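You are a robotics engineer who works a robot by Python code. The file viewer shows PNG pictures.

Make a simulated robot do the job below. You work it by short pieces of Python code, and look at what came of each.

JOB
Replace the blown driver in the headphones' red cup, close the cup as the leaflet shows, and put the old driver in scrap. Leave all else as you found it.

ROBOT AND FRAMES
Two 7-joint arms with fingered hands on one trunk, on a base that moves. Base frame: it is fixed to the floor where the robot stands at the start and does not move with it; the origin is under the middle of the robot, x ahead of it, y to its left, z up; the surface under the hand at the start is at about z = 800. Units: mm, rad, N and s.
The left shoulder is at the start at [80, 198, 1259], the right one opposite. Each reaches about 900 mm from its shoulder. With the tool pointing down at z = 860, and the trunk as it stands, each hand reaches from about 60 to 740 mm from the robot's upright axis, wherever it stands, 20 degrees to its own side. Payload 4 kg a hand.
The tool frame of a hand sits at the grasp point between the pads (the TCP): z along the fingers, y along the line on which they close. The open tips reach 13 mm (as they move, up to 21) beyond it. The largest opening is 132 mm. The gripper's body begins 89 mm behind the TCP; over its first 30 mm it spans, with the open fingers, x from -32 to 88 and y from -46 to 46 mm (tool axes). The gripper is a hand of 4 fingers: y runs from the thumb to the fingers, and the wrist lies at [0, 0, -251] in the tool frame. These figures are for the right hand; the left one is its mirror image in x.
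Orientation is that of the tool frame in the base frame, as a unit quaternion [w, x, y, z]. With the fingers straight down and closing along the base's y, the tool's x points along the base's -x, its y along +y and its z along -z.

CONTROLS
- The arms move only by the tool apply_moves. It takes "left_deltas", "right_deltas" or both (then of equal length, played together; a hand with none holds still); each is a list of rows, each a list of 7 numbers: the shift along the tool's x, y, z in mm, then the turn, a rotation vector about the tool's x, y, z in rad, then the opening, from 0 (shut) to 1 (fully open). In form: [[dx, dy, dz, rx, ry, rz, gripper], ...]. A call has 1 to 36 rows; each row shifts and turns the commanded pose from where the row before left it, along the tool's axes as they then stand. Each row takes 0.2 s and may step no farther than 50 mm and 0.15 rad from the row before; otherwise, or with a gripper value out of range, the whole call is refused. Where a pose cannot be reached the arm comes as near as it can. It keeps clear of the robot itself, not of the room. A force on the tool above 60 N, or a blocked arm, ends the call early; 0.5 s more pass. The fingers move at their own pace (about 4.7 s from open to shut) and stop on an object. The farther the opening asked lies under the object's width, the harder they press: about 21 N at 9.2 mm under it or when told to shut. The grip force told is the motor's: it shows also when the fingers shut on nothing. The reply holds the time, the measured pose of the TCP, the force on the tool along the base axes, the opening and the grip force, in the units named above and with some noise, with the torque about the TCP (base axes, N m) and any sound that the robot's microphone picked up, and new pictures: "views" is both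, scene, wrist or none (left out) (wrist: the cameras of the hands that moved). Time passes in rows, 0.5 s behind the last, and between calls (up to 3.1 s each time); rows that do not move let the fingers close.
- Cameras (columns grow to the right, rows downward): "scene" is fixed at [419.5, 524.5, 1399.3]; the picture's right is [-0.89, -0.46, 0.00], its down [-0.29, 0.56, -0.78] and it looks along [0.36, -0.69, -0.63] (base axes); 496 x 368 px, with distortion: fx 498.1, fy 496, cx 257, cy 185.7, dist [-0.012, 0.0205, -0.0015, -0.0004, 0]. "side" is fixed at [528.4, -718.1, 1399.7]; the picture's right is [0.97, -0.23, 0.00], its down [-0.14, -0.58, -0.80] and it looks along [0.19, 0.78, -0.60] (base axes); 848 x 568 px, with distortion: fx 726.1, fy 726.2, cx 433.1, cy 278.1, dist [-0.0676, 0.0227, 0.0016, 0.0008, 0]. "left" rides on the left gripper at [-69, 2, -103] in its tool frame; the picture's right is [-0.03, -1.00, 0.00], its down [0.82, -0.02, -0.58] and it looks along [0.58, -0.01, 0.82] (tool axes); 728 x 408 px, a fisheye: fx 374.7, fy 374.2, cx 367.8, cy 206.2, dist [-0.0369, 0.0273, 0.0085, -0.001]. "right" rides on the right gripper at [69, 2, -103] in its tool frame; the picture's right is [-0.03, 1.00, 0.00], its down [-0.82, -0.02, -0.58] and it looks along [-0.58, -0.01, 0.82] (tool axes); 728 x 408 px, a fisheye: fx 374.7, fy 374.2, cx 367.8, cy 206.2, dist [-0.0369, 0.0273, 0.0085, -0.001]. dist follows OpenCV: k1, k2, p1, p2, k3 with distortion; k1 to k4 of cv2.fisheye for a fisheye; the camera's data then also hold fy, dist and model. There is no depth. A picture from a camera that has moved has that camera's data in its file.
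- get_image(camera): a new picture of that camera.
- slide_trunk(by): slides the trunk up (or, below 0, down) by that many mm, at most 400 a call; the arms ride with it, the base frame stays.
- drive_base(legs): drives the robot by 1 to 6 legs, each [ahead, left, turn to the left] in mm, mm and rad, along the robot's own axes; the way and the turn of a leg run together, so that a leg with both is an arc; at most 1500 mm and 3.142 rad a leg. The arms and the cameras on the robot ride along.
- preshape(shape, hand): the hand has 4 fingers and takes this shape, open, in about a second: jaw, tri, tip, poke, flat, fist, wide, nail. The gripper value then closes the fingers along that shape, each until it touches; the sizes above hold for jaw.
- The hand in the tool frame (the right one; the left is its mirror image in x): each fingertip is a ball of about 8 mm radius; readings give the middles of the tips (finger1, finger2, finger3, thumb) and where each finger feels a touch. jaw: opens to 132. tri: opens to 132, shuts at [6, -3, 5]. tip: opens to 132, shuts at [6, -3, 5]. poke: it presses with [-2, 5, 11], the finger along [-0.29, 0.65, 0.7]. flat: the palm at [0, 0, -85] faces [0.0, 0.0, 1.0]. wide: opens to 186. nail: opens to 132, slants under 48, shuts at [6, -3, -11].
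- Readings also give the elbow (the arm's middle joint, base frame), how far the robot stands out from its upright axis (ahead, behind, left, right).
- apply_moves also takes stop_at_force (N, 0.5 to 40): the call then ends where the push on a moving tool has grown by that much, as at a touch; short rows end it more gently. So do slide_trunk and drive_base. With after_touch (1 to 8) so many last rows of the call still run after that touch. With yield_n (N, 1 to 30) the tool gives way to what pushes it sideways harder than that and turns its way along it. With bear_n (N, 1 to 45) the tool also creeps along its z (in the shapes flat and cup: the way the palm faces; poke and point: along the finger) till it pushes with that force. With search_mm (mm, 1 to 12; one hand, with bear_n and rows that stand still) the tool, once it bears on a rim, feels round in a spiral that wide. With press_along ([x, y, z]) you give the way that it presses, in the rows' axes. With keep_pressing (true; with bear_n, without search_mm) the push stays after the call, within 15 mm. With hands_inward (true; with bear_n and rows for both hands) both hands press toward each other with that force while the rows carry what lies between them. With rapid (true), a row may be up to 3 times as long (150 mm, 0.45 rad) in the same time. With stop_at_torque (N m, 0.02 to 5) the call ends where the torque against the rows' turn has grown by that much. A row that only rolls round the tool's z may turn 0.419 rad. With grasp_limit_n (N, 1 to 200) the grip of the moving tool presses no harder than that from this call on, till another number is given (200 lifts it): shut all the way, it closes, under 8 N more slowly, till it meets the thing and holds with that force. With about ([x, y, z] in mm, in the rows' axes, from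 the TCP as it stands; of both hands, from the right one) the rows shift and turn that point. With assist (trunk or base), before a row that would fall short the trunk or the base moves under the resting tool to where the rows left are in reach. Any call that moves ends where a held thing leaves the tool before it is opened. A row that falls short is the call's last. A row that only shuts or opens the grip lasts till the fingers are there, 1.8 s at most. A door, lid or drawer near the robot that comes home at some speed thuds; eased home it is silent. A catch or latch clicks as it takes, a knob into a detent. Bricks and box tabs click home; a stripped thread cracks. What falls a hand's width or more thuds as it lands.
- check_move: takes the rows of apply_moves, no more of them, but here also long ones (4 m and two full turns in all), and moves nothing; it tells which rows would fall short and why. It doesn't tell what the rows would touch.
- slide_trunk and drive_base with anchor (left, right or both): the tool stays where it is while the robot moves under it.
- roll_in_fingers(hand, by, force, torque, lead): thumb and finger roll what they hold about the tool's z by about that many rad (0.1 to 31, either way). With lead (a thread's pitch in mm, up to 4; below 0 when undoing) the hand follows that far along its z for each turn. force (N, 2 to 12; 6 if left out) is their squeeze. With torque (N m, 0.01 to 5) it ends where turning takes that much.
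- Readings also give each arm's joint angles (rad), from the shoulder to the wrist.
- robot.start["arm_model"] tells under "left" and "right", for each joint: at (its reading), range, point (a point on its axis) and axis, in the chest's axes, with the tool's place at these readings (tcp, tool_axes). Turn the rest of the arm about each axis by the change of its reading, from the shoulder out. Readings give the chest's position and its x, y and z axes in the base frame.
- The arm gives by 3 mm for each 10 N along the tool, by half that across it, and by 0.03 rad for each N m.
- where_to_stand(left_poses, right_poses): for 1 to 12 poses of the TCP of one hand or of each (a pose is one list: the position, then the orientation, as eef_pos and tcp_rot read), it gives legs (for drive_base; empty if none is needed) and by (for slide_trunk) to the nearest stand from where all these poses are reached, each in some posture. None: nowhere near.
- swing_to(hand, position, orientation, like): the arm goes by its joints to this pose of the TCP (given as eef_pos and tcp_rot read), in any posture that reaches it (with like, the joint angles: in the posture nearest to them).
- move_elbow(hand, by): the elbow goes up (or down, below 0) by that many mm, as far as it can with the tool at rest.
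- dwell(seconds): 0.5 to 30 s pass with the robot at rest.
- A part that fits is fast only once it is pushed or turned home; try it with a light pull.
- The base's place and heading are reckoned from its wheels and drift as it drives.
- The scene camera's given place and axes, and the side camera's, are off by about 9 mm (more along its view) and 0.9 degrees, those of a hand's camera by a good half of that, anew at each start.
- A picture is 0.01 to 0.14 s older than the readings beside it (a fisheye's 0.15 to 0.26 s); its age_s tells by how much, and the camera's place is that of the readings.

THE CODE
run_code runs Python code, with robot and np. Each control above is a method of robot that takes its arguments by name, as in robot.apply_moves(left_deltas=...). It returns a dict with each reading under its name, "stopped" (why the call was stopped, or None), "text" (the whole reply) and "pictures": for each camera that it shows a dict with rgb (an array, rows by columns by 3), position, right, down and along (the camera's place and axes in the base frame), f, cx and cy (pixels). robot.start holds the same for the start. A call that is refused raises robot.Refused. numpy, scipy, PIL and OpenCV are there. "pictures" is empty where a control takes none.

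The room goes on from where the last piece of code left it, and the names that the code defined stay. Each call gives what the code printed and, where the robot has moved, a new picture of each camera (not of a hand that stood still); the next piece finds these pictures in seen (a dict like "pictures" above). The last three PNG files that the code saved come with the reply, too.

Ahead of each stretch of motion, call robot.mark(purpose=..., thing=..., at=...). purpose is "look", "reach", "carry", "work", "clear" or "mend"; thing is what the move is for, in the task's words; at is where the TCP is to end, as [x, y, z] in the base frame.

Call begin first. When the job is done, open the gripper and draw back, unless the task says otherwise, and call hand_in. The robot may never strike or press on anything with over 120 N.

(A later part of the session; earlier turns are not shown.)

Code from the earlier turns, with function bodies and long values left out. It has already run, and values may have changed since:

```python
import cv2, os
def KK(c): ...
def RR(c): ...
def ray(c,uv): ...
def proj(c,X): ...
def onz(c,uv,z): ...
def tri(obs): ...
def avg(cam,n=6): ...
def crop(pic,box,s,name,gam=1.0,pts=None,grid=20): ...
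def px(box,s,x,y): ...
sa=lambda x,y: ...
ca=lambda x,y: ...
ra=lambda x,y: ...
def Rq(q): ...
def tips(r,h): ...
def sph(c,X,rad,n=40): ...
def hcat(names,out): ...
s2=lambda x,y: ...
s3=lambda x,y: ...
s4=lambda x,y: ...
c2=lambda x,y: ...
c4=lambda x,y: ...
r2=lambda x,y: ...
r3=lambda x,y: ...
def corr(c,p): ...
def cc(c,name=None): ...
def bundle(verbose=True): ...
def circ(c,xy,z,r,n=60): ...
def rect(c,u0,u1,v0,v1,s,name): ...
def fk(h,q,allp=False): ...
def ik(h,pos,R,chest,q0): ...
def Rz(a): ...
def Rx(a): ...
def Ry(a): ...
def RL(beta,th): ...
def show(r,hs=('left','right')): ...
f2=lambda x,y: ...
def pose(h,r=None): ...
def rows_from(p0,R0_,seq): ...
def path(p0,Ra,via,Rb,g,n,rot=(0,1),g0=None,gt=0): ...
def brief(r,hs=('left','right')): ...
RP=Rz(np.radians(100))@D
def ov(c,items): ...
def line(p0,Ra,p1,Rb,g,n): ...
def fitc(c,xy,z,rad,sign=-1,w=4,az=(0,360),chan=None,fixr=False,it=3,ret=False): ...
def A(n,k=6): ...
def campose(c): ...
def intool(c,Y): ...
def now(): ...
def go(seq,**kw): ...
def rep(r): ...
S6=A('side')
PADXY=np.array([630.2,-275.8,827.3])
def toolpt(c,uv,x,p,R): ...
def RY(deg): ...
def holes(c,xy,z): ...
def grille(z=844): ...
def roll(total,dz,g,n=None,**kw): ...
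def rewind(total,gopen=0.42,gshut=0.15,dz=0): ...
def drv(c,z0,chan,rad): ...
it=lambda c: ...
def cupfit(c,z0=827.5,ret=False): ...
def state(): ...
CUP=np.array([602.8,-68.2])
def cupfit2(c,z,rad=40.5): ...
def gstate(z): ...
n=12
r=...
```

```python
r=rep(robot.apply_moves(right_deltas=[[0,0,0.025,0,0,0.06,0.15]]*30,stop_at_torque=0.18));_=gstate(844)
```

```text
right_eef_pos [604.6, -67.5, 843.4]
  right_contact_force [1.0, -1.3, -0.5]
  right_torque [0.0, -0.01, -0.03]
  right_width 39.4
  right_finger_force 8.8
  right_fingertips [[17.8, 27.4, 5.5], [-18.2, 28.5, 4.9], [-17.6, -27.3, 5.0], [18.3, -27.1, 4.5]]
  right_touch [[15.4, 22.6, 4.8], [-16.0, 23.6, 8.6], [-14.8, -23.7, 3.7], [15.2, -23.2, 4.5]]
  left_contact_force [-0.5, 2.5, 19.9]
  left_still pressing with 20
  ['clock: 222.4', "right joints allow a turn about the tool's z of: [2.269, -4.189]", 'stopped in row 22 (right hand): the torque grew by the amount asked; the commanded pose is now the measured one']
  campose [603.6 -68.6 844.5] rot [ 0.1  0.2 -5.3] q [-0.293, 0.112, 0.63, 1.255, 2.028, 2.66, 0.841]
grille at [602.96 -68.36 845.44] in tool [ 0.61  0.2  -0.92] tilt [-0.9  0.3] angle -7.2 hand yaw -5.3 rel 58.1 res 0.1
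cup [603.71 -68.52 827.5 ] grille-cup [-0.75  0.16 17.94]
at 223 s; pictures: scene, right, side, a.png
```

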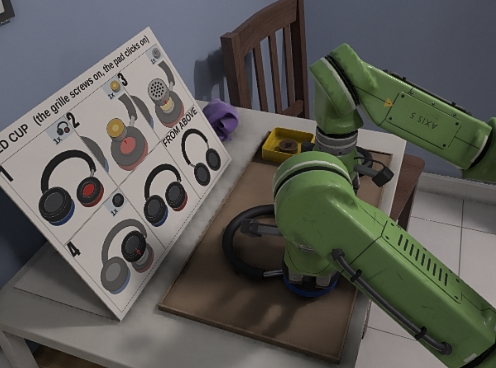

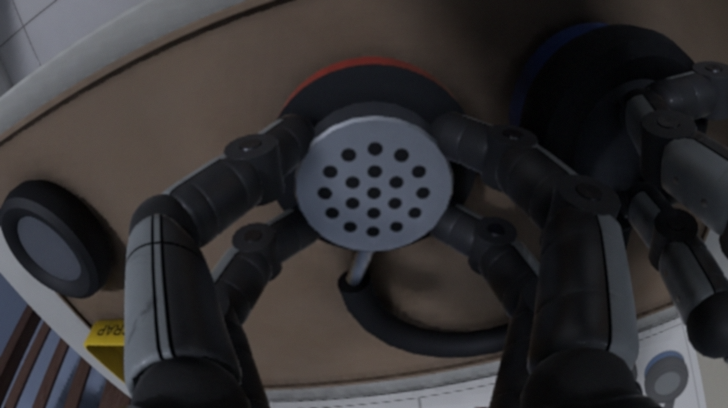

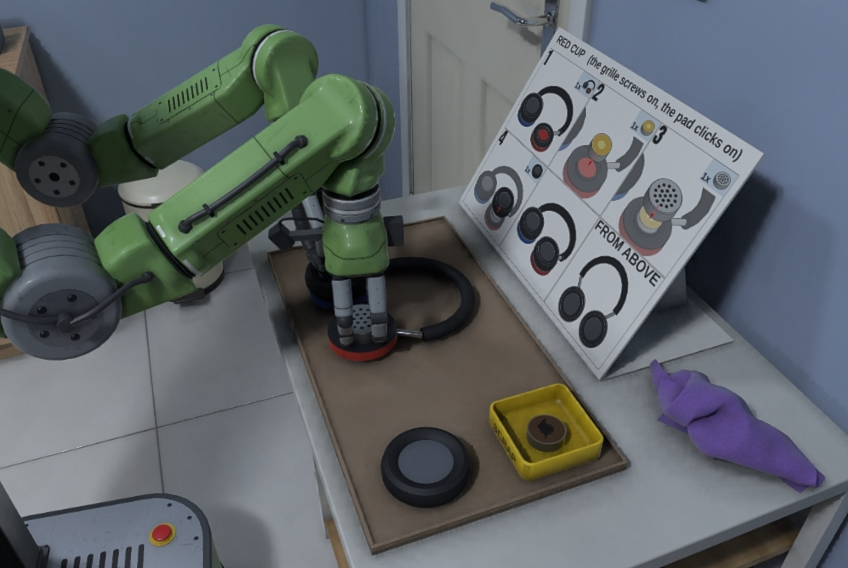

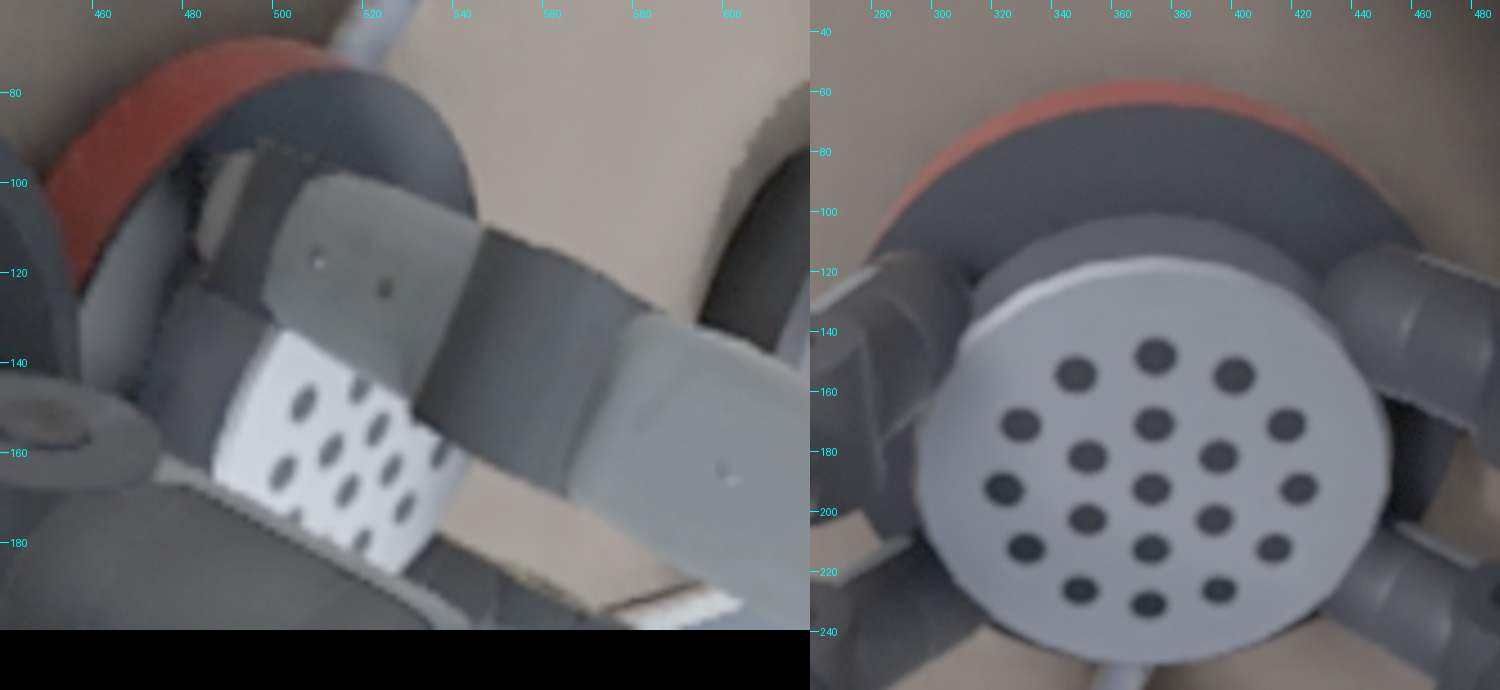

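```python
r=rep(robot.apply_moves(right_deltas=[[0,0,0.3,0,0,0.012,0.15]]*5+[[0,0,0,0,0,0,0.15]]*2,stop_at_torque=0.3,grasp_limit_n=11));_=gstate(844)
```

```text
right_eef_pos [602.8, -67.8, 843.0]
  right_contact_force [-2.0, -0.5, -0.6]
  right_mean force [-1.11, -0.45, -0.61]
  right_torque [0.09, -0.01, 0.24]
  right_width 39.7
  right_finger_force 10.8
  right_fingertips [[17.9, 26.5, 5.5], [-18.2, 28.5, 4.9], [-17.6, -27.3, 5.0], [18.3, -27.1, 4.5]]
  right_touch [[15.2, 23.2, 5.8], [-16.2, 25.3, 6.8], [-14.6, -23.6, 3.6], [14.7, -23.1, 4.6]]
  left_contact_force [-0.4, 1.3, 19.2]
  left_still pressing with 20
  ['clock: 227.1', "right joints allow a turn about the tool's z of: [2.269, -4.363]"]
  campose [602.9 -66.6 844.1] rot [ 0.2 -0.2 -8.1] q [-0.291, 0.113, 0.614, 1.272, 2.03, 2.656, 0.894]
grille at [602.25 -66.38 845.16] in tool [ 0.67  0.17 -1.07] tilt [-0.5  0.2] angle -8.7 hand yaw -8.1 rel 59.3 res 0.11
cup [602.97 -66.37 827.5 ] grille-cup [-0.72 -0.01 17.66]
at 227 s; pictures: scene, side, a.png
```

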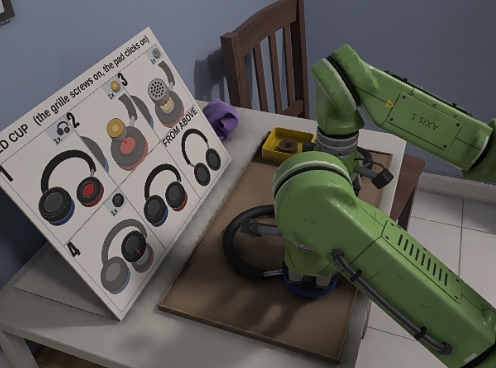

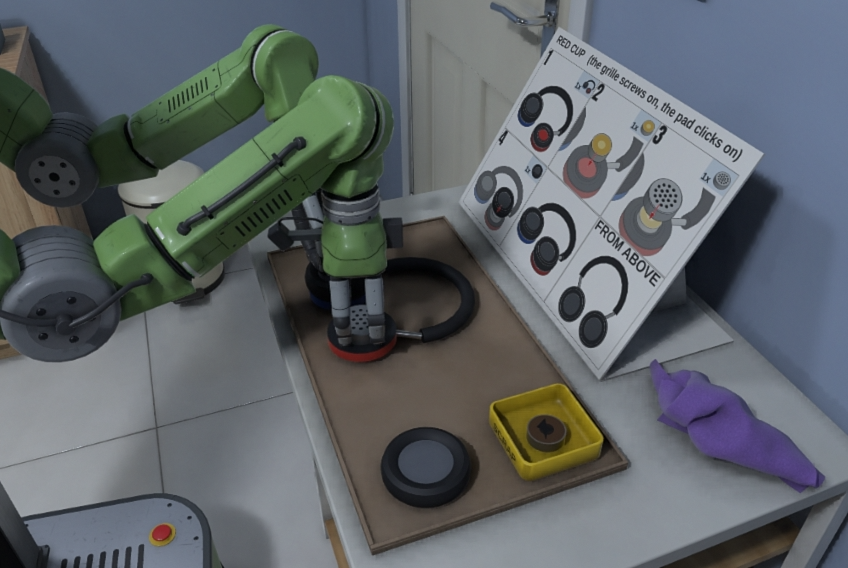

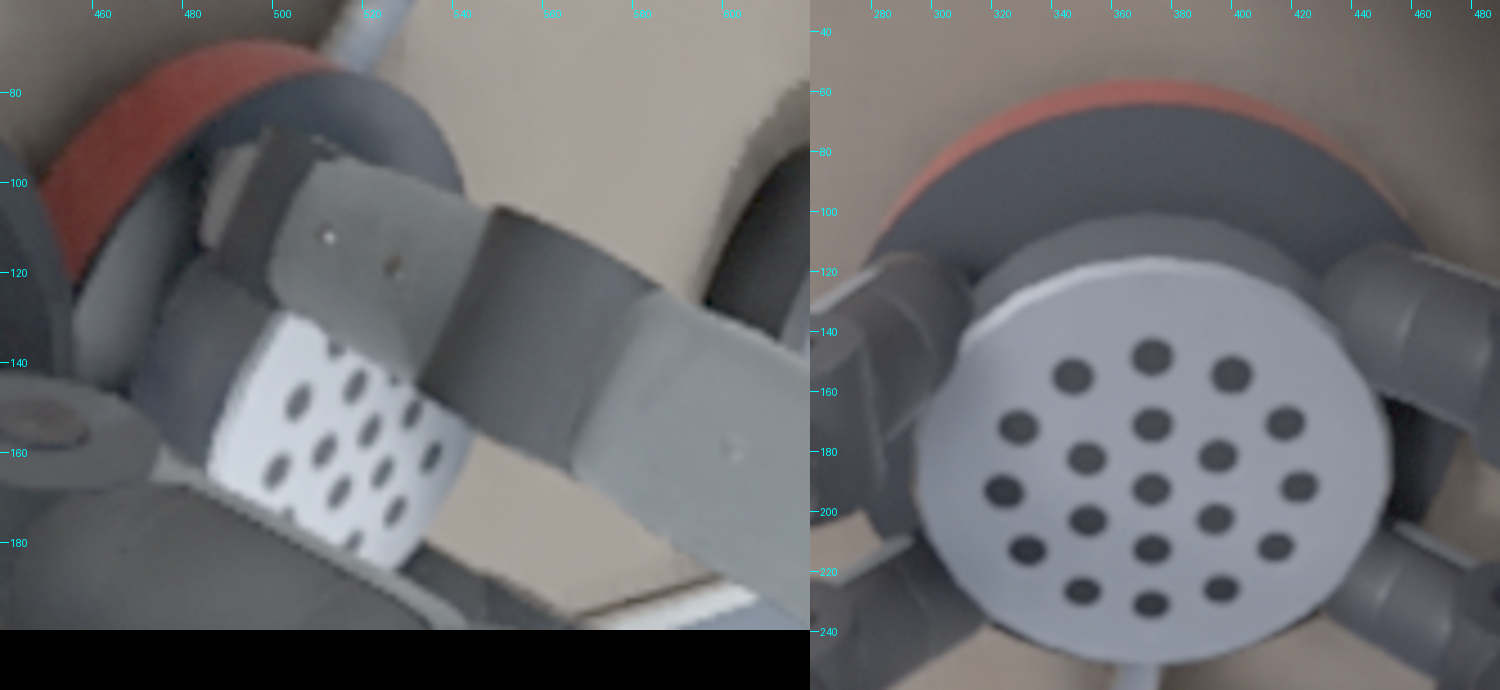

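```python
cA=_[0]
r=rep(robot.apply_moves(right_deltas=[[0,0,0.25,0,0,0.01,0.15]]*4+[[0,0,0,0,0,0,0.15]]*2));_=gstate(844);cB=_[0]
# turn of the headphones themselves, from the band's end
def track(c1,c2,uv,h=22):
    a=cv2.cvtColor(c1['rgb'],cv2.COLOR_RGB2GRAY);b=cv2.cvtColor(c2['rgb'],cv2.COLOR_RGB2GRAY)
    p,_s,_e=cv2.calcOpticalFlowPyrLK(a,b,np.array([[uv]],np.float32),None,winSize=(2*h+1,2*h+1));return p[0,0]
u1=np.array([357.,283]);u2=track(cA,cB,u1)
for c,u in((cA,u1),(cB,u2)):
    e=onz(cc(c),u,822)-cupfit2(c,828)[0];print(u,np.degrees(np.arctan2(e[1],e[0])).round(2))
```

```text
right_eef_pos [602.6, -67.9, 842.6]
  right_contact_force [-1.7, -0.8, 0.0]
  right_mean force [-1.66, -1.07, 0.11]
  right_torque [0.1, 0.03, 0.3]
  right_width 39.8
  right_finger_force 11.2
  right_fingertips [[17.9, 26.5, 5.5], [-18.2, 28.5, 4.9], [-17.6, -27.3, 5.0], [18.3, -27.1, 4.5]]
  right_touch [[14.8, 23.3, 5.7], [-15.7, 24.1, 7.9], [-15.6, -23.8, 3.4], [14.7, -22.8, 3.9]]
  left_contact_force [2.0, 1.1, 20.5]
  left_still pressing with 20
  ['clock: 230.7', "right joints allow a turn about the tool's z of: [2.094, -4.363]"]
  campose [603.8 -67.3 842.1] rot [  0.2  -0.1 -10.7] q [-0.29, 0.117, 0.602, 1.281, 2.03, 2.662, 0.932]
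grille at [603.21 -67.12 843.17] in tool [ 0.61  0.11 -1.06] tilt [-0.5  0.2] angle -11.2 hand yaw -10.7 rel 59.5 res 0.13
cup [603.46 -67.25 827.5 ] grille-cup [-0.25  0.13 15.67]
[357. 283.] -15.01
[362.21405 283.11282] -15.33
at 231 s; pictures: scene, side, a.png
```

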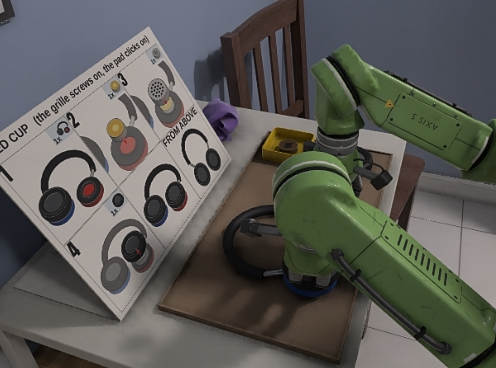

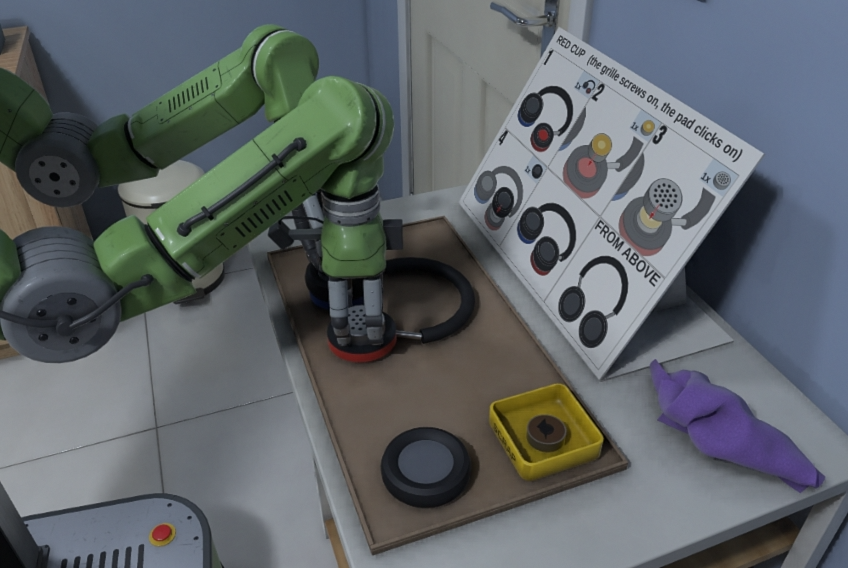

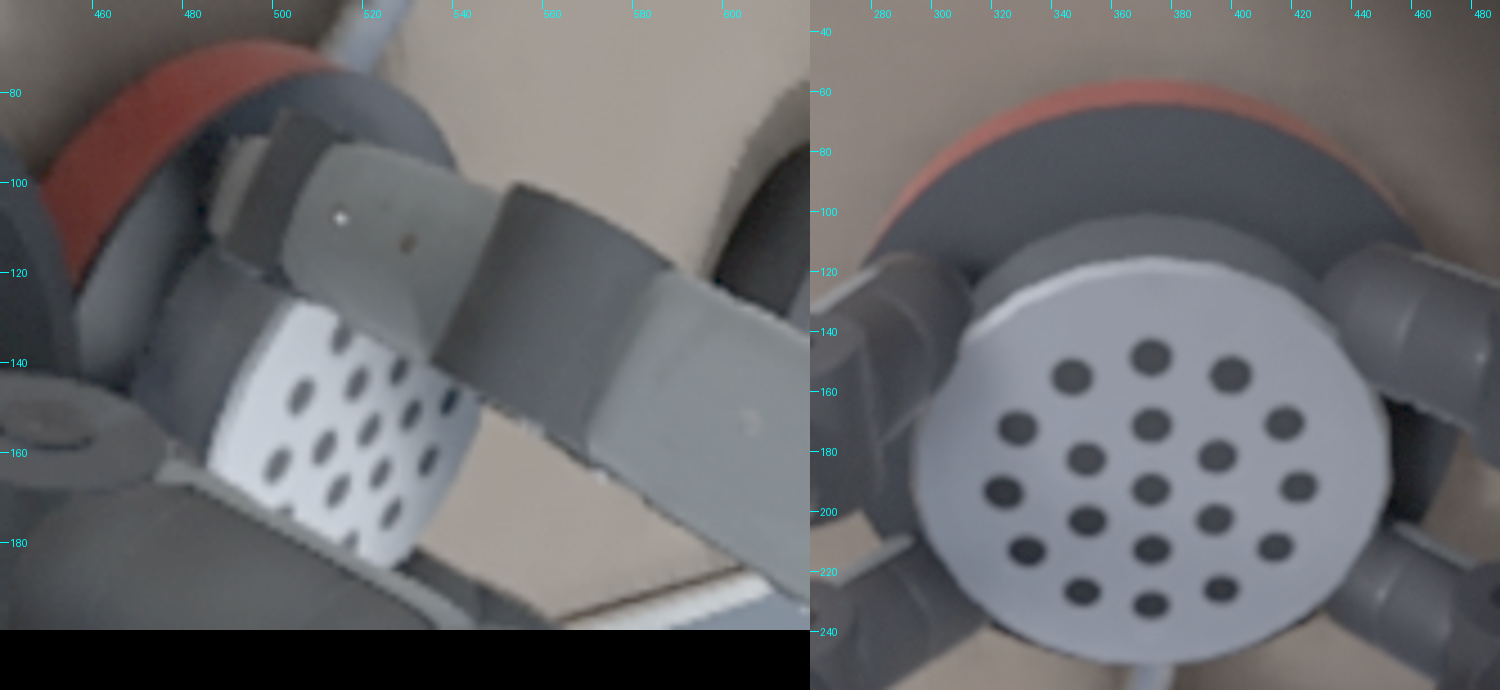

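```python
r=rep(robot.apply_moves(right_deltas=[[0,0,0.02,0,0,0.016,0.15]]*10+[[0,0,0,0,0,0,0.15]]*2,stop_at_torque=0.2,grasp_limit_n=14));_=gstate(844);cC=_[0]
u3=track(cB,cC,u2);e=onz(cc(cC),u3,822)-cupfit2(cC,828)[0];print(u3,np.degrees(np.arctan2(e[1],e[0])).round(2))
```

```text
right_eef_pos [603.7, -67.1, 843.5]
  right_contact_force [-1.0, -0.4, 0.8]
  right_torque [0.03, 0.04, 0.28]
  right_width 39.5
  right_finger_force 14.4
  right_fingertips [[17.9, 26.5, 5.5], [-17.6, 26.8, 5.3], [-17.8, -27.2, 4.6], [18.3, -27.1, 4.5]]
  right_touch [[15.5, 22.6, 5.9], [-14.8, 24.2, 6.0], [-15.2, -24.2, 4.6], [14.9, -23.9, 4.5]]
  left_contact_force [1.3, 1.5, 19.0]
  left_still pressing with 20
  ['clock: 235.6', "right joints allow a turn about the tool's z of: [2.094, -4.363]", 'stopped in row 11 (right hand): the torque grew by the amount asked; the commanded pose is now the measured one']
  campose [601.6 -67.  843.2] rot [  0.2   0.  -18.2] q [-0.29, 0.131, 0.574, 1.3, 2.018, 2.676, 1.052]
grille at [600.96 -66.84 844.31] in tool [ 0.62 -0.06 -1.08] tilt [-0.1  0.4] angle -18.4 hand yaw -18.2 rel 59.8 res 0.12
cup [601.36 -66.94 827.5 ] grille-cup [-0.41  0.1  16.81]
[379.85205 282.40152] -15.41
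at 236 s; pictures: scene, right, side, a.png
```

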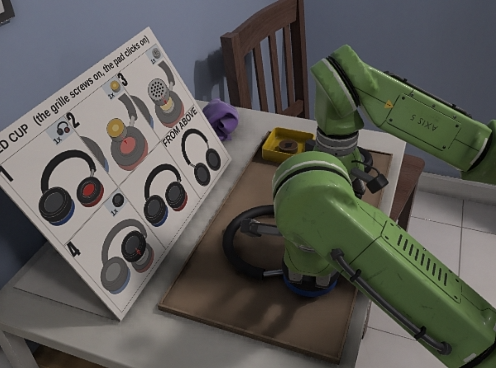

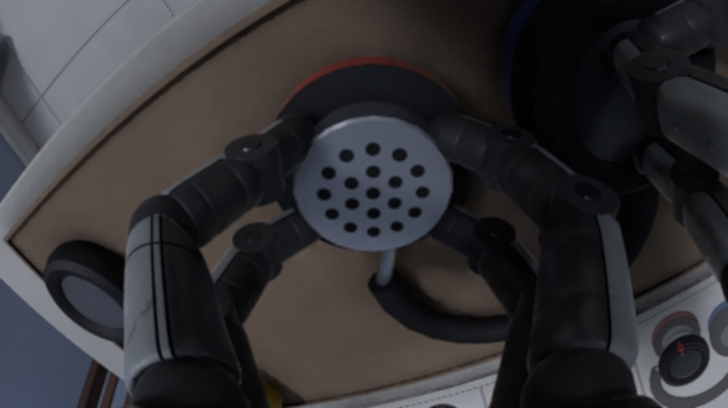

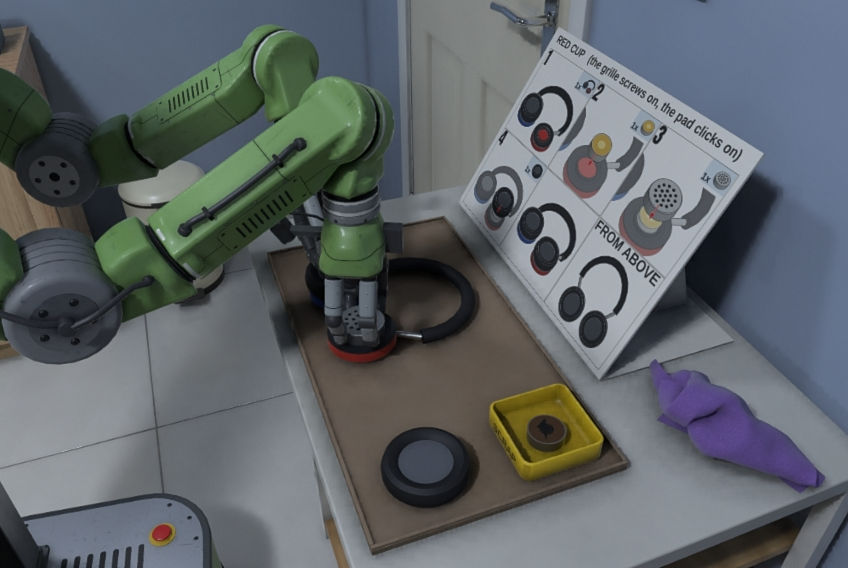

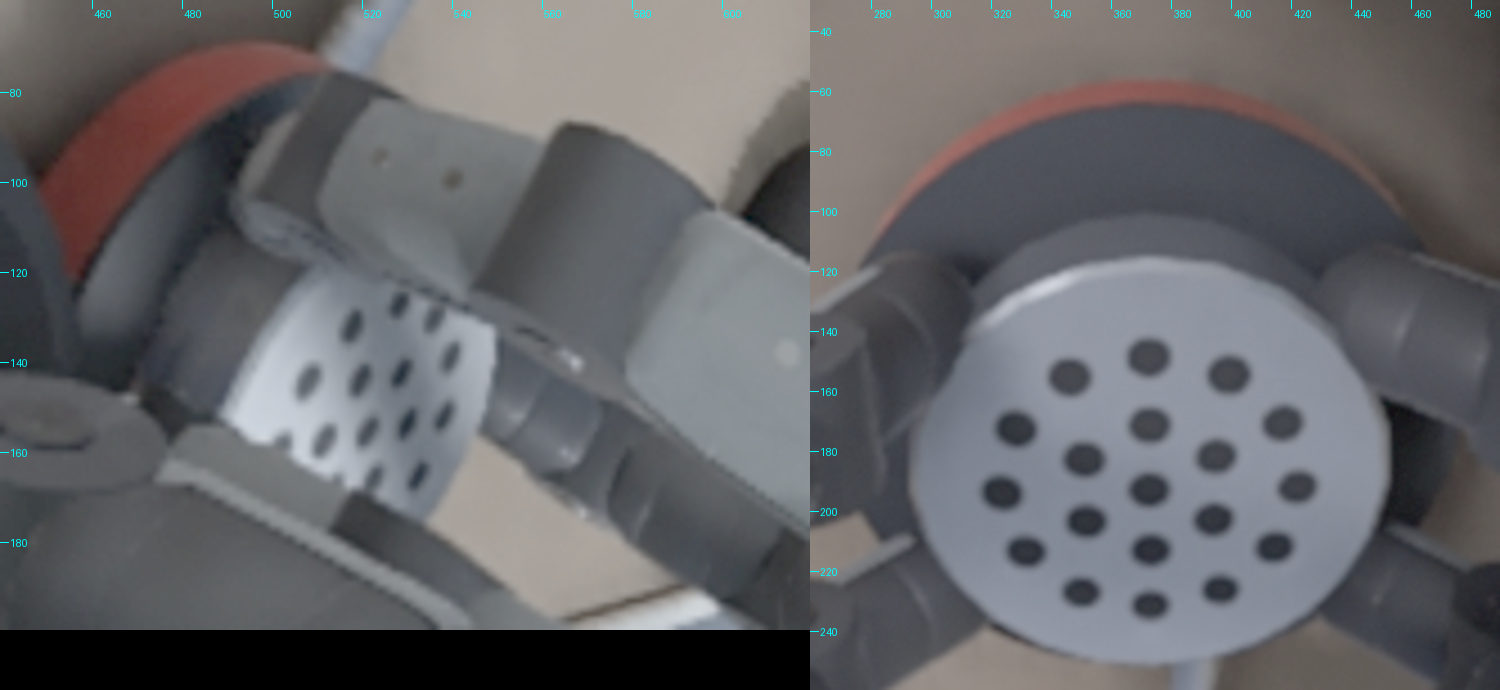

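```python
p,R=now();H=PADXY+[0,0,24]
robot.mark(purpose='reach',thing="red cup's pad",at=[630,-276,824])
up=p+[0,0,16]
seq=[(p,R,0.43)]+line(p,R,up,R,0.43,2)+path(up,R,[up+[0,-4,16],H+[0,10,35],H],RP,0.74,16,g0=0.43,gt=0.25,rot=(0,0.9))
r=rep(go(seq))
def padfit(c,z0):
    p,R=campose(c);z=z0;xy=p[:2]
    for i in range(3):
        f=fitc(c,xy,z,26.75,w=4);h=cc(c)['position'];Y=h+(np.r_[f[0][:2],z]-h)*26.75/f[0][2];z=Y[2];xy=Y[:2]
    print('pad at',Y.round(2),'in tool',intool(c,Y),f[1]);return Y
R30=A('right');Y=padfit(R30,827.3)
S10=A('side');L12=A('left')
crop(S6,(315,295,405,375),6,'t1.png',0.55);crop(S10,(315,295,405,375),6,'t2.png',0.55);crop(L12,(440,60,570,200),3.5,'t3.png',0.5);hcat(['t1.png','t2.png','t3.png'],'a.png')
```

```text
right_eef_pos [629.6, -277.3, 851.0]
  right_contact_force [0.5, 0.4, 0.7]
  right_torque [0.01, 0.03, 0.01]
  right_width 95.0
  right_finger_force 0.0
  right_fingertips [[17.7, 56.7, 5.3], [-17.8, 55.9, 4.6], [-18.2, -56.8, 5.2], [17.9, -56.7, 5.0]]
  left_contact_force [1.4, 2.5, 20.8]
  left_still pressing with 20
  ['clock: 243.0', "right joints allow a turn about the tool's z of: [4.538, -1.92]"]
  campose [ 630.3 -277.4  851.5] rot [ 0.4 -0.1 99.3] q [0.175, -0.024, 1.119, 0.737, 2.293, 2.318, -1.189]
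pad at [ 631.92 -276.02  826.42] in tool [-0.98 -1.95 25.12] 0.01
at 244 s; pictures: scene, right, side, a.png
```

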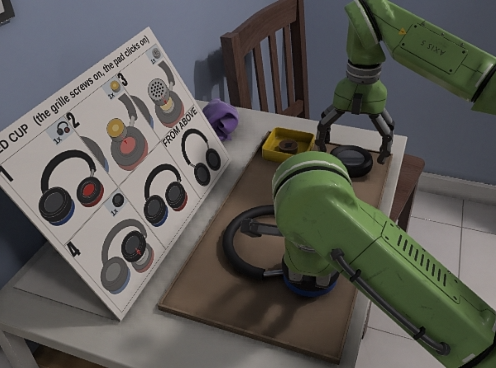

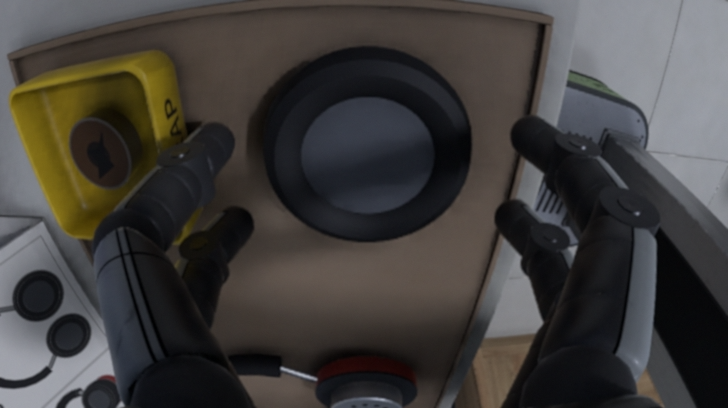

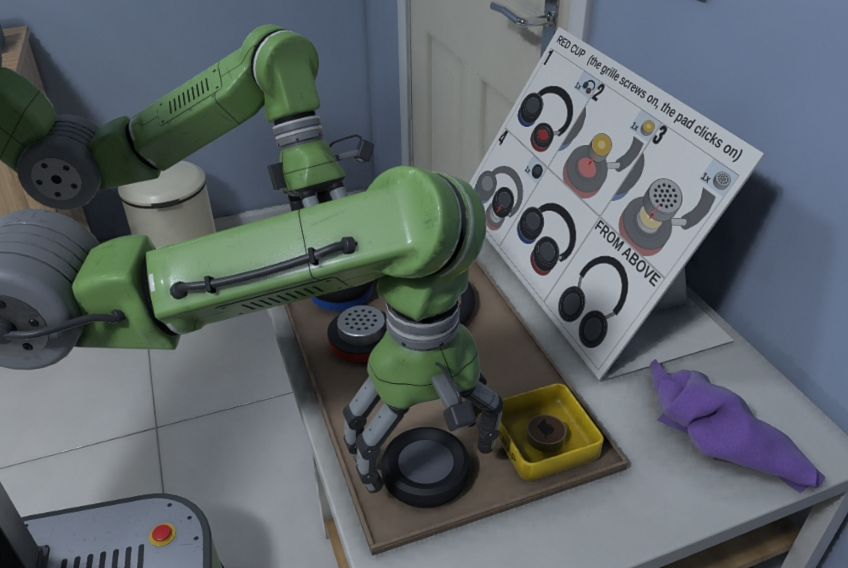

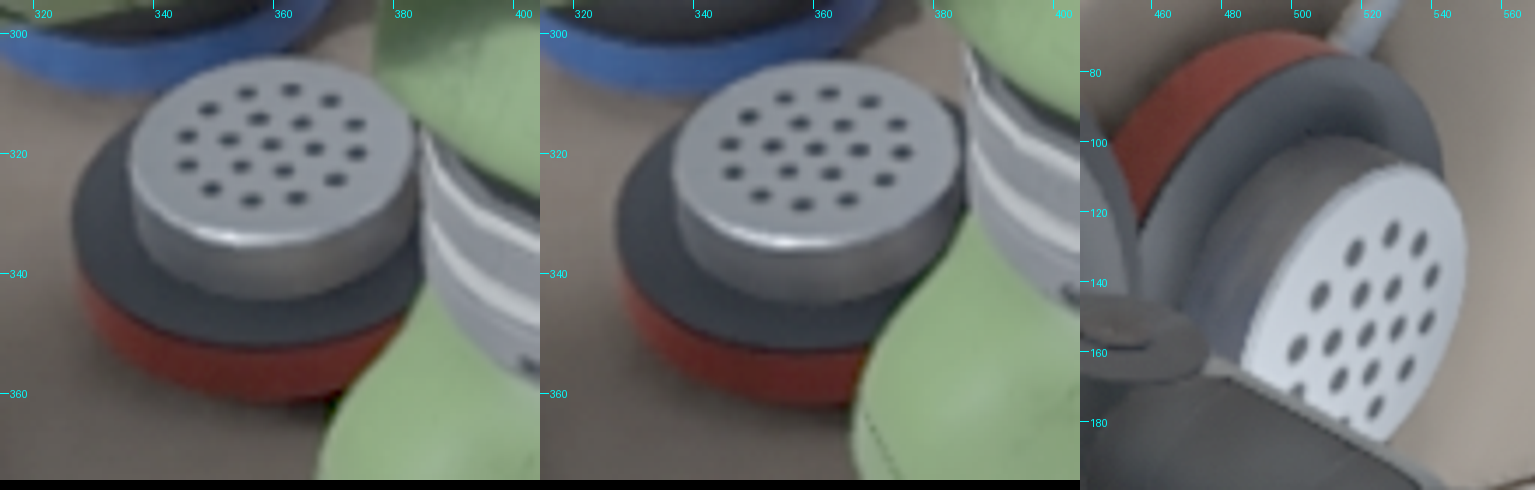

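```python
p,R=now();G=np.r_[Y[:2]-[0.4,0],Y[2]-2.8]
r=rep(go(path(p,R,[G+[0,0,12],G],RP,0.68,6)+[(G,RP,0.4)]*3,grasp_limit_n=12))
R31=A('right');Y=padfit(R31,827)
```

```text
right_eef_pos [631.6, -276.7, 821.5]
  right_contact_force [-0.2, 1.3, 2.5]
  right_mean force [-0.56, 0.18, 1.51]
  right_torque [-0.01, -0.01, -0.01]
  right_width 73.6
  right_finger_force 12.2
  right_fingertips [[17.7, 44.5, 4.9], [-18.1, 44.4, 5.3], [-18.4, -46.5, 4.2], [17.3, -45.5, 4.7]]
  right_touch [[16.6, 38.7, 6.2], [-17.4, 37.7, 5.1], [-16.8, -41.0, 6.6], [17.0, -40.2, 4.8]]
  left_contact_force [1.8, 1.9, 20.4]
  left_still pressing with 20
  ['clock: 248.8', "right joints allow a turn about the tool's z of: [4.363, -2.094]"]
  campose [ 632.  -275.8  821.6] rot [ -0.2  -0.  100.3] q [0.168, -0.01, 1.03, 0.757, 2.351, 2.22, -1.138]
pad at [ 632.48 -275.81  824.32] in tool [ 0.07 -0.44 -2.73] 0.0
at 249 s; pictures: scene, right, side
```

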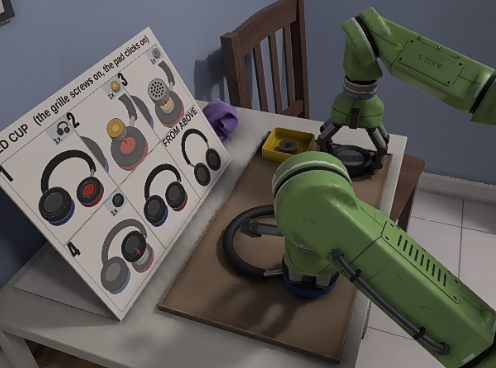

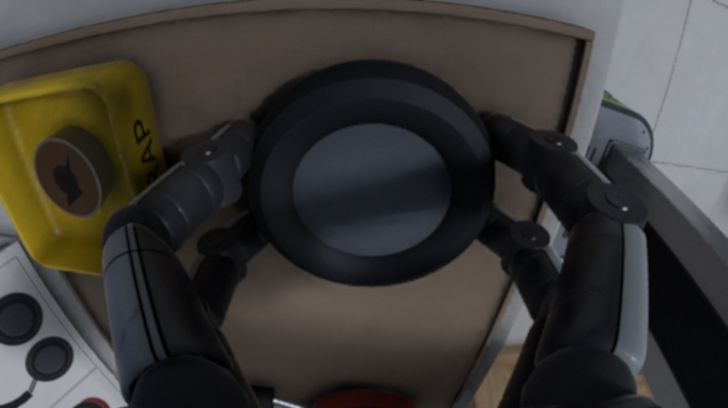

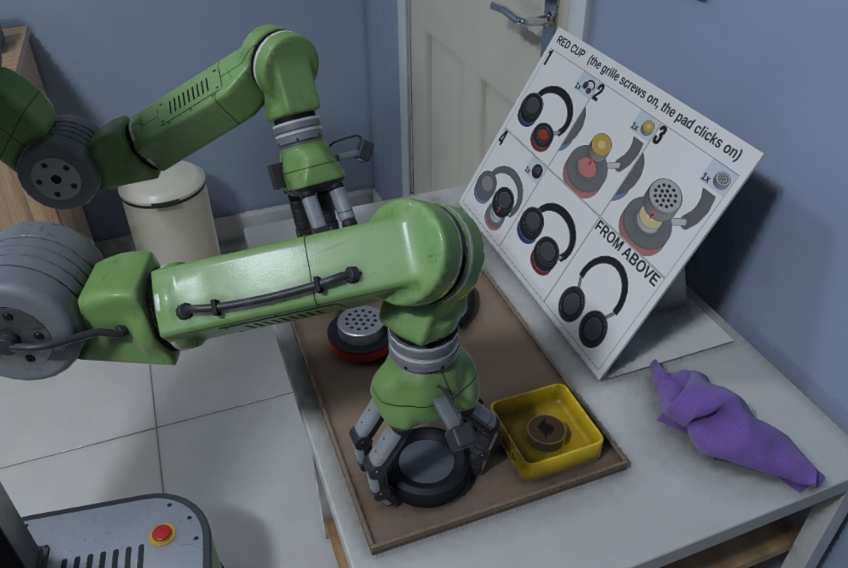

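```python
CUP=np.array([602.7,-67.2]);p,R=now();H=np.r_[CUP-[0.4,0],872]
robot.mark(purpose='carry',thing="red cup's pad (onto the cup)",at=[*CUP,844])
up=p+[0,0,12]
r=rep(go(line(p,R,up,R,0.4,2)+path(up,R,[up+[0,0,45],H+[0,-15,20],H],RP,0.4,14)))
R32=A('right');Y=padfit(R32,874);q,U=cupfit2(R32,827.5);print(q,Y-q)
S11=A('side');L13=A('left')
print('side: pad',fitc(S11,Y[:2],Y[2],26.75),'grille',fitc(S10,CUP,844,27,az=(30,170)))
crop(L13,(440,60,640,220),4,'t1.png',0.45);crop(R32,(230,10,520,300),2.5,'t2.png',0.5,U);hcat(['t1.png','t2.png'],'a.png')
```

```text
right_eef_pos [603.0, -66.7, 871.1]
  right_contact_force [-1.0, 0.3, -0.2]
  right_torque [0.01, -0.04, 0.0]
  right_width 73.6
  right_finger_force 12.1
  right_fingertips [[17.7, 44.5, 4.9], [-18.1, 44.4, 5.3], [-18.2, -45.5, 4.1], [17.3, -45.5, 4.7]]
  right_touch [[16.1, 39.5, 4.9], [-17.7, 38.2, 5.1], [-16.9, -39.9, 5.2], [17.1, -40.5, 5.3]]
  left_contact_force [-0.5, 0.1, 19.1]
  left_still pressing with 20
  ['clock: 254.6', "right joints allow a turn about the tool's z of: [4.189, -2.443]"]
  campose [601.9 -66.8 871. ] rot [-0.2  0.2 99.9] q [-0.298, -0.094, 1.178, 0.817, 2.194, 2.443, -0.817]
pad at [602.4  -66.69 873.53] in tool [ 0.03 -0.5  -2.54] 0.1
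[603.47790825 -68.68453914 827.5       ] [-1.07790825  1.99453914 46.03284955]
side: pad (array([602.62, -62.82,  26.8 ]), 0.28) grille (array([602.31, -68.33,  26.84]), 0.1)
at 255 s; pictures: scene, right, side, a.png
```

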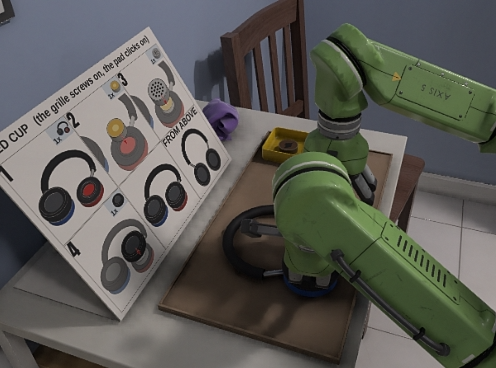

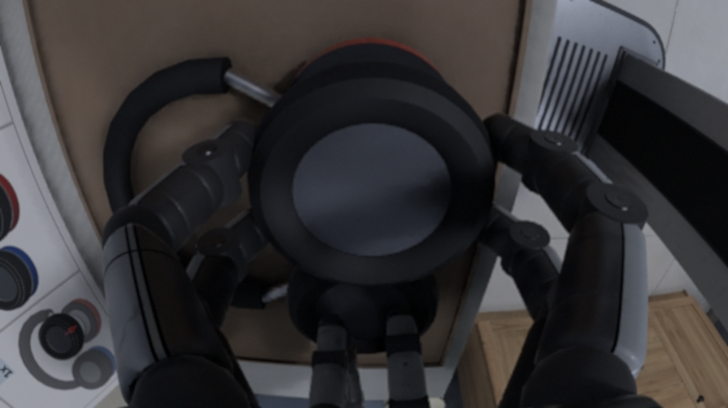

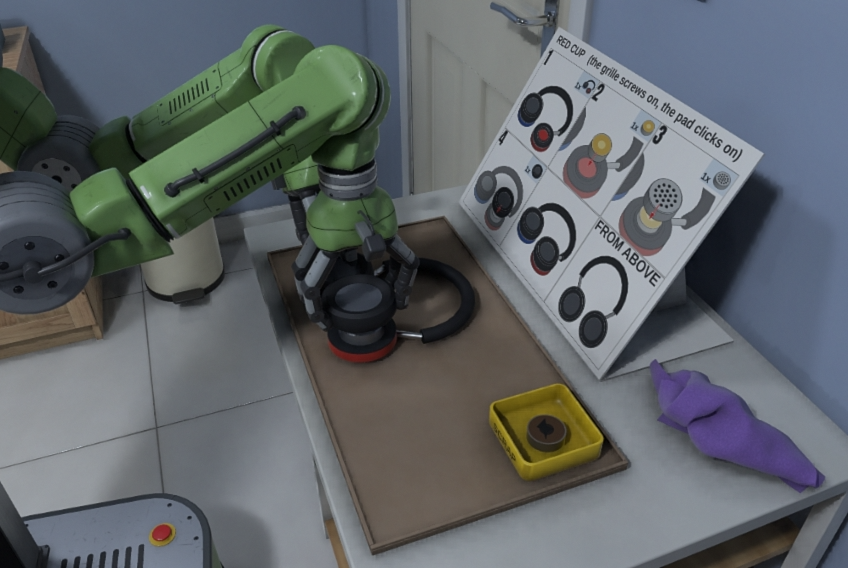

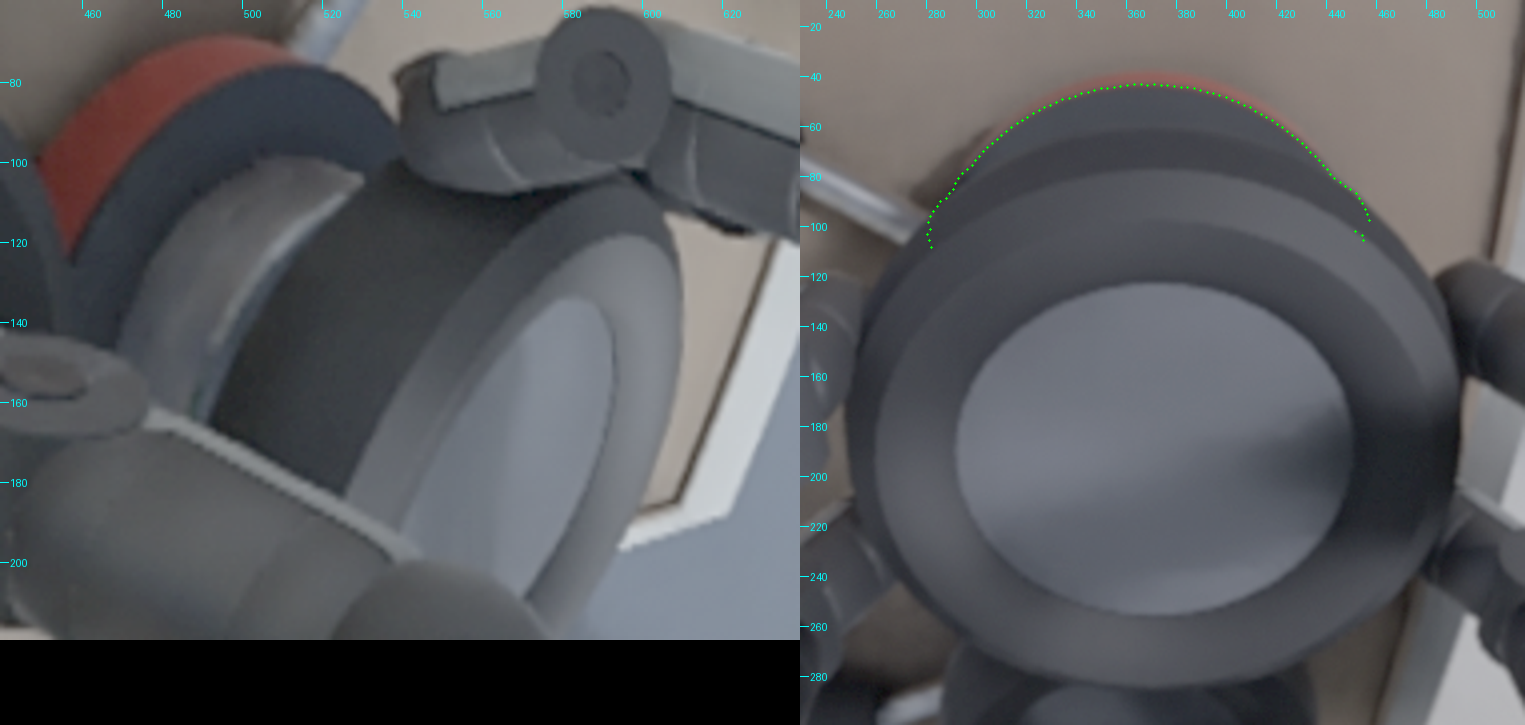

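```python
p,R=now();a=p+[0.5,-1.8,-8]
r=rep(go(line(p,R,a,RP,0.4,3)+line(a,RP,a-[0,0,24],RP,0.4,10),stop_at_force=4.0))
def pstate(z):
    c=A('right');Y=padfit(c,z);S_=A('side');L=A('left')
    print('side: pad',fitc(S_,Y[:2],Y[2],26.75))
    crop(L,(440,60,640,220),4,'t1.png',0.45);crop(S_,(310,280,410,370),7,'t2.png',0.5);hcat(['t1.png','t2.png'],'a.png');return c,S_,L
_=pstate(now()[0][2]+3)
```

```text
right_eef_pos [602.7, -67.9, 842.8]
  right_contact_force [-0.2, 0.4, -0.6]
  right_torque [0.0, -0.12, 0.02]
  right_width 73.0
  right_finger_force 12.0
  right_fingertips [[17.7, 44.5, 4.9], [-18.1, 44.4, 5.3], [-18.2, -45.5, 4.1], [17.9, -44.9, 5.5]]
  right_touch [[16.9, 39.7, 4.5], [-17.1, 39.3, 5.5], [-17.2, -40.2, 5.0], [17.5, -40.0, 4.4]]
  left_contact_force [1.3, 1.6, 19.6]
  left_still pressing with 20
  heard snap
  ['clock: 260.7', "right joints allow a turn about the tool's z of: [4.189, -2.443]", "stopped in row 13 (right hand): the force on the tool changed by as much as was asked; the commanded pose now lies on the row's line, as far along as the tool got"]
  campose [603.3 -67.9 843.8] rot [ 0.1 -0.1 99.9] q [-0.29, -0.082, 1.082, 0.853, 2.267, 2.353, -0.759]
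pad at [603.66 -67.87 846.45] in tool [-0.   -0.33 -2.66] 0.1
side: pad (array([602.91, -66.79,  26.73]), 0.2)
at 261 s; pictures: scene, right, side, a.png
```

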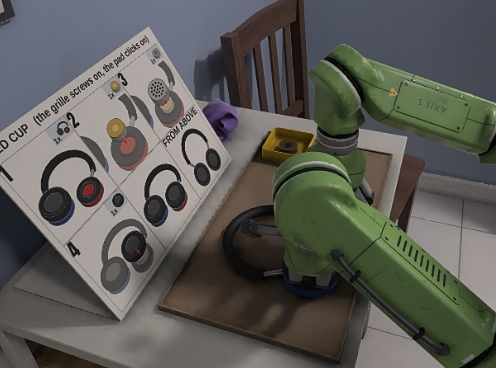

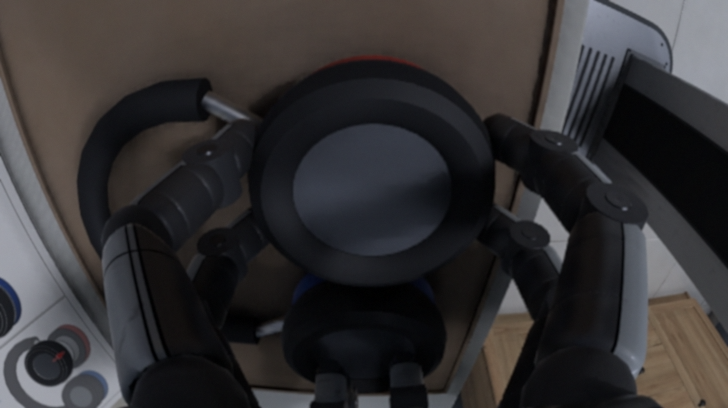

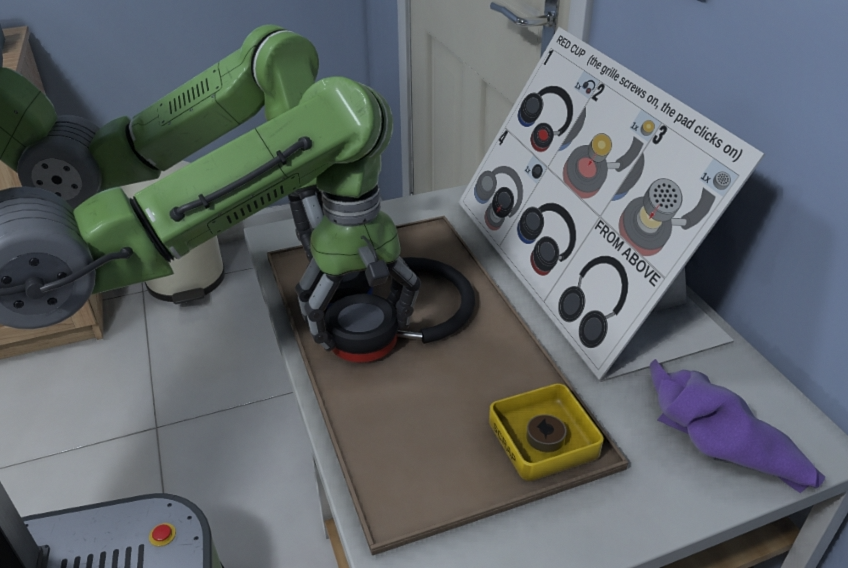

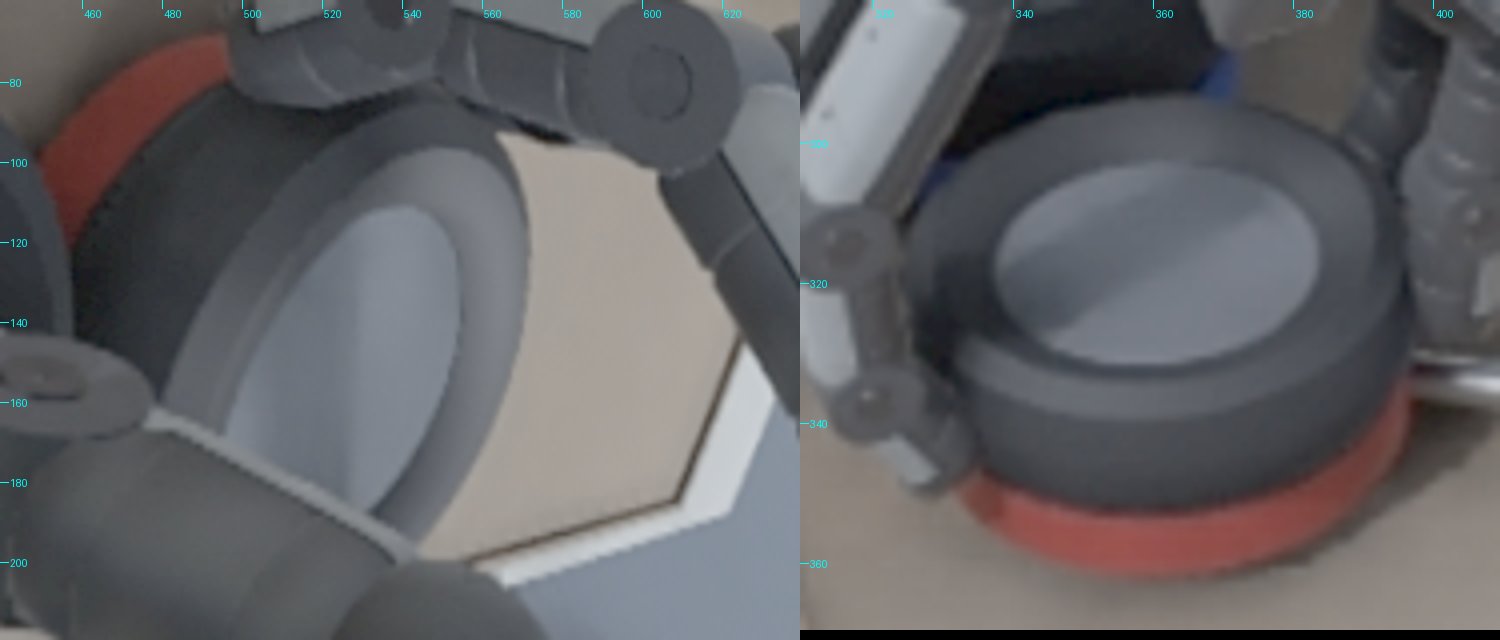

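```python
robot.mark(purpose='work',thing="red cup's pad (press home, light pull)",at=[603,-67.9,843])
r=rep(robot.apply_moves(right_deltas=[[0,0,0.8,0,0,0,0.4]]*5+[[0,0,0,0,0,0,0.4]]*2,stop_at_force=12))
r=rep(robot.apply_moves(right_deltas=[[0,0,-1.0,0,0,0,0.4]]*(4 if not r['stopped'] else 2)+[[0,0,-0.6,0,0,0,0.4]]*4+[[0,0,0,0,0,0,0.4]]*3))
c,S_,L=pstate(848)
```

```text
right_eef_pos [602.1, -69.3, 841.9]
  right_contact_force [-2.6, -1.3, 7.7]
  right_mean force [-1.55, -1.28, 6.45]
  right_torque [-0.03, -0.04, 0.03]
  right_width 73.1
  right_finger_force 11.8
  right_fingertips [[17.7, 44.5, 4.9], [-18.1, 44.4, 5.3], [-18.2, -45.5, 4.1], [18.6, -45.6, 5.6]]
  right_touch [[17.3, 38.9, 5.3], [-17.4, 38.8, 5.4], [-16.1, -40.1, 3.9], [17.2, -39.5, 5.4]]
  left_contact_force [1.0, -0.2, 19.1]
  left_still pressing with 20
  ['clock: 263.4', "right joints allow a turn about the tool's z of: [4.189, -2.443]"]
  campose [602.3 -68.2 842.6] rot [ 0.1 -0.1 99.9] q [-0.29, -0.079, 1.077, 0.853, 2.271, 2.349, -0.757]
  right_eef_pos [604.0, -67.4, 845.3]
  right_contact_force [-0.2, -0.2, -2.9]
  right_mean force [0.45, -0.25, -3.09]
  right_torque [-0.1, -0.07, 0.03]
  right_width 73.2
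  right_finger_force 11.7
  right_fingertips [[17.7, 44.5, 4.9], [-18.1, 44.4, 5.3], [-18.2, -45.5, 4.1], [18.6, -45.6, 5.6]]
  right_touch [[17.4, 39.1, 5.0], [-17.6, 39.0, 5.3], [-17.0, -39.6, 5.1], [17.4, -40.3, 4.4]]
  left_contact_force [-0.5, 1.5, 20.2]
  left_still pressing with 20
  ['clock: 266.1', "right joints allow a turn about the tool's z of: [4.189, -2.443]"]
  campose [602.8 -69.2 844.6] rot [  0.1   0.  100. ] q [-0.291, -0.084, 1.087, 0.853, 2.26, 2.36, -0.764]
pad at [603.1  -68.86 846.83] in tool [-0.27 -0.33 -2.11] 0.1
side: pad (array([602.88, -65.08,  26.71]), 0.23)
at 267 s; pictures: scene, side, a.png
```

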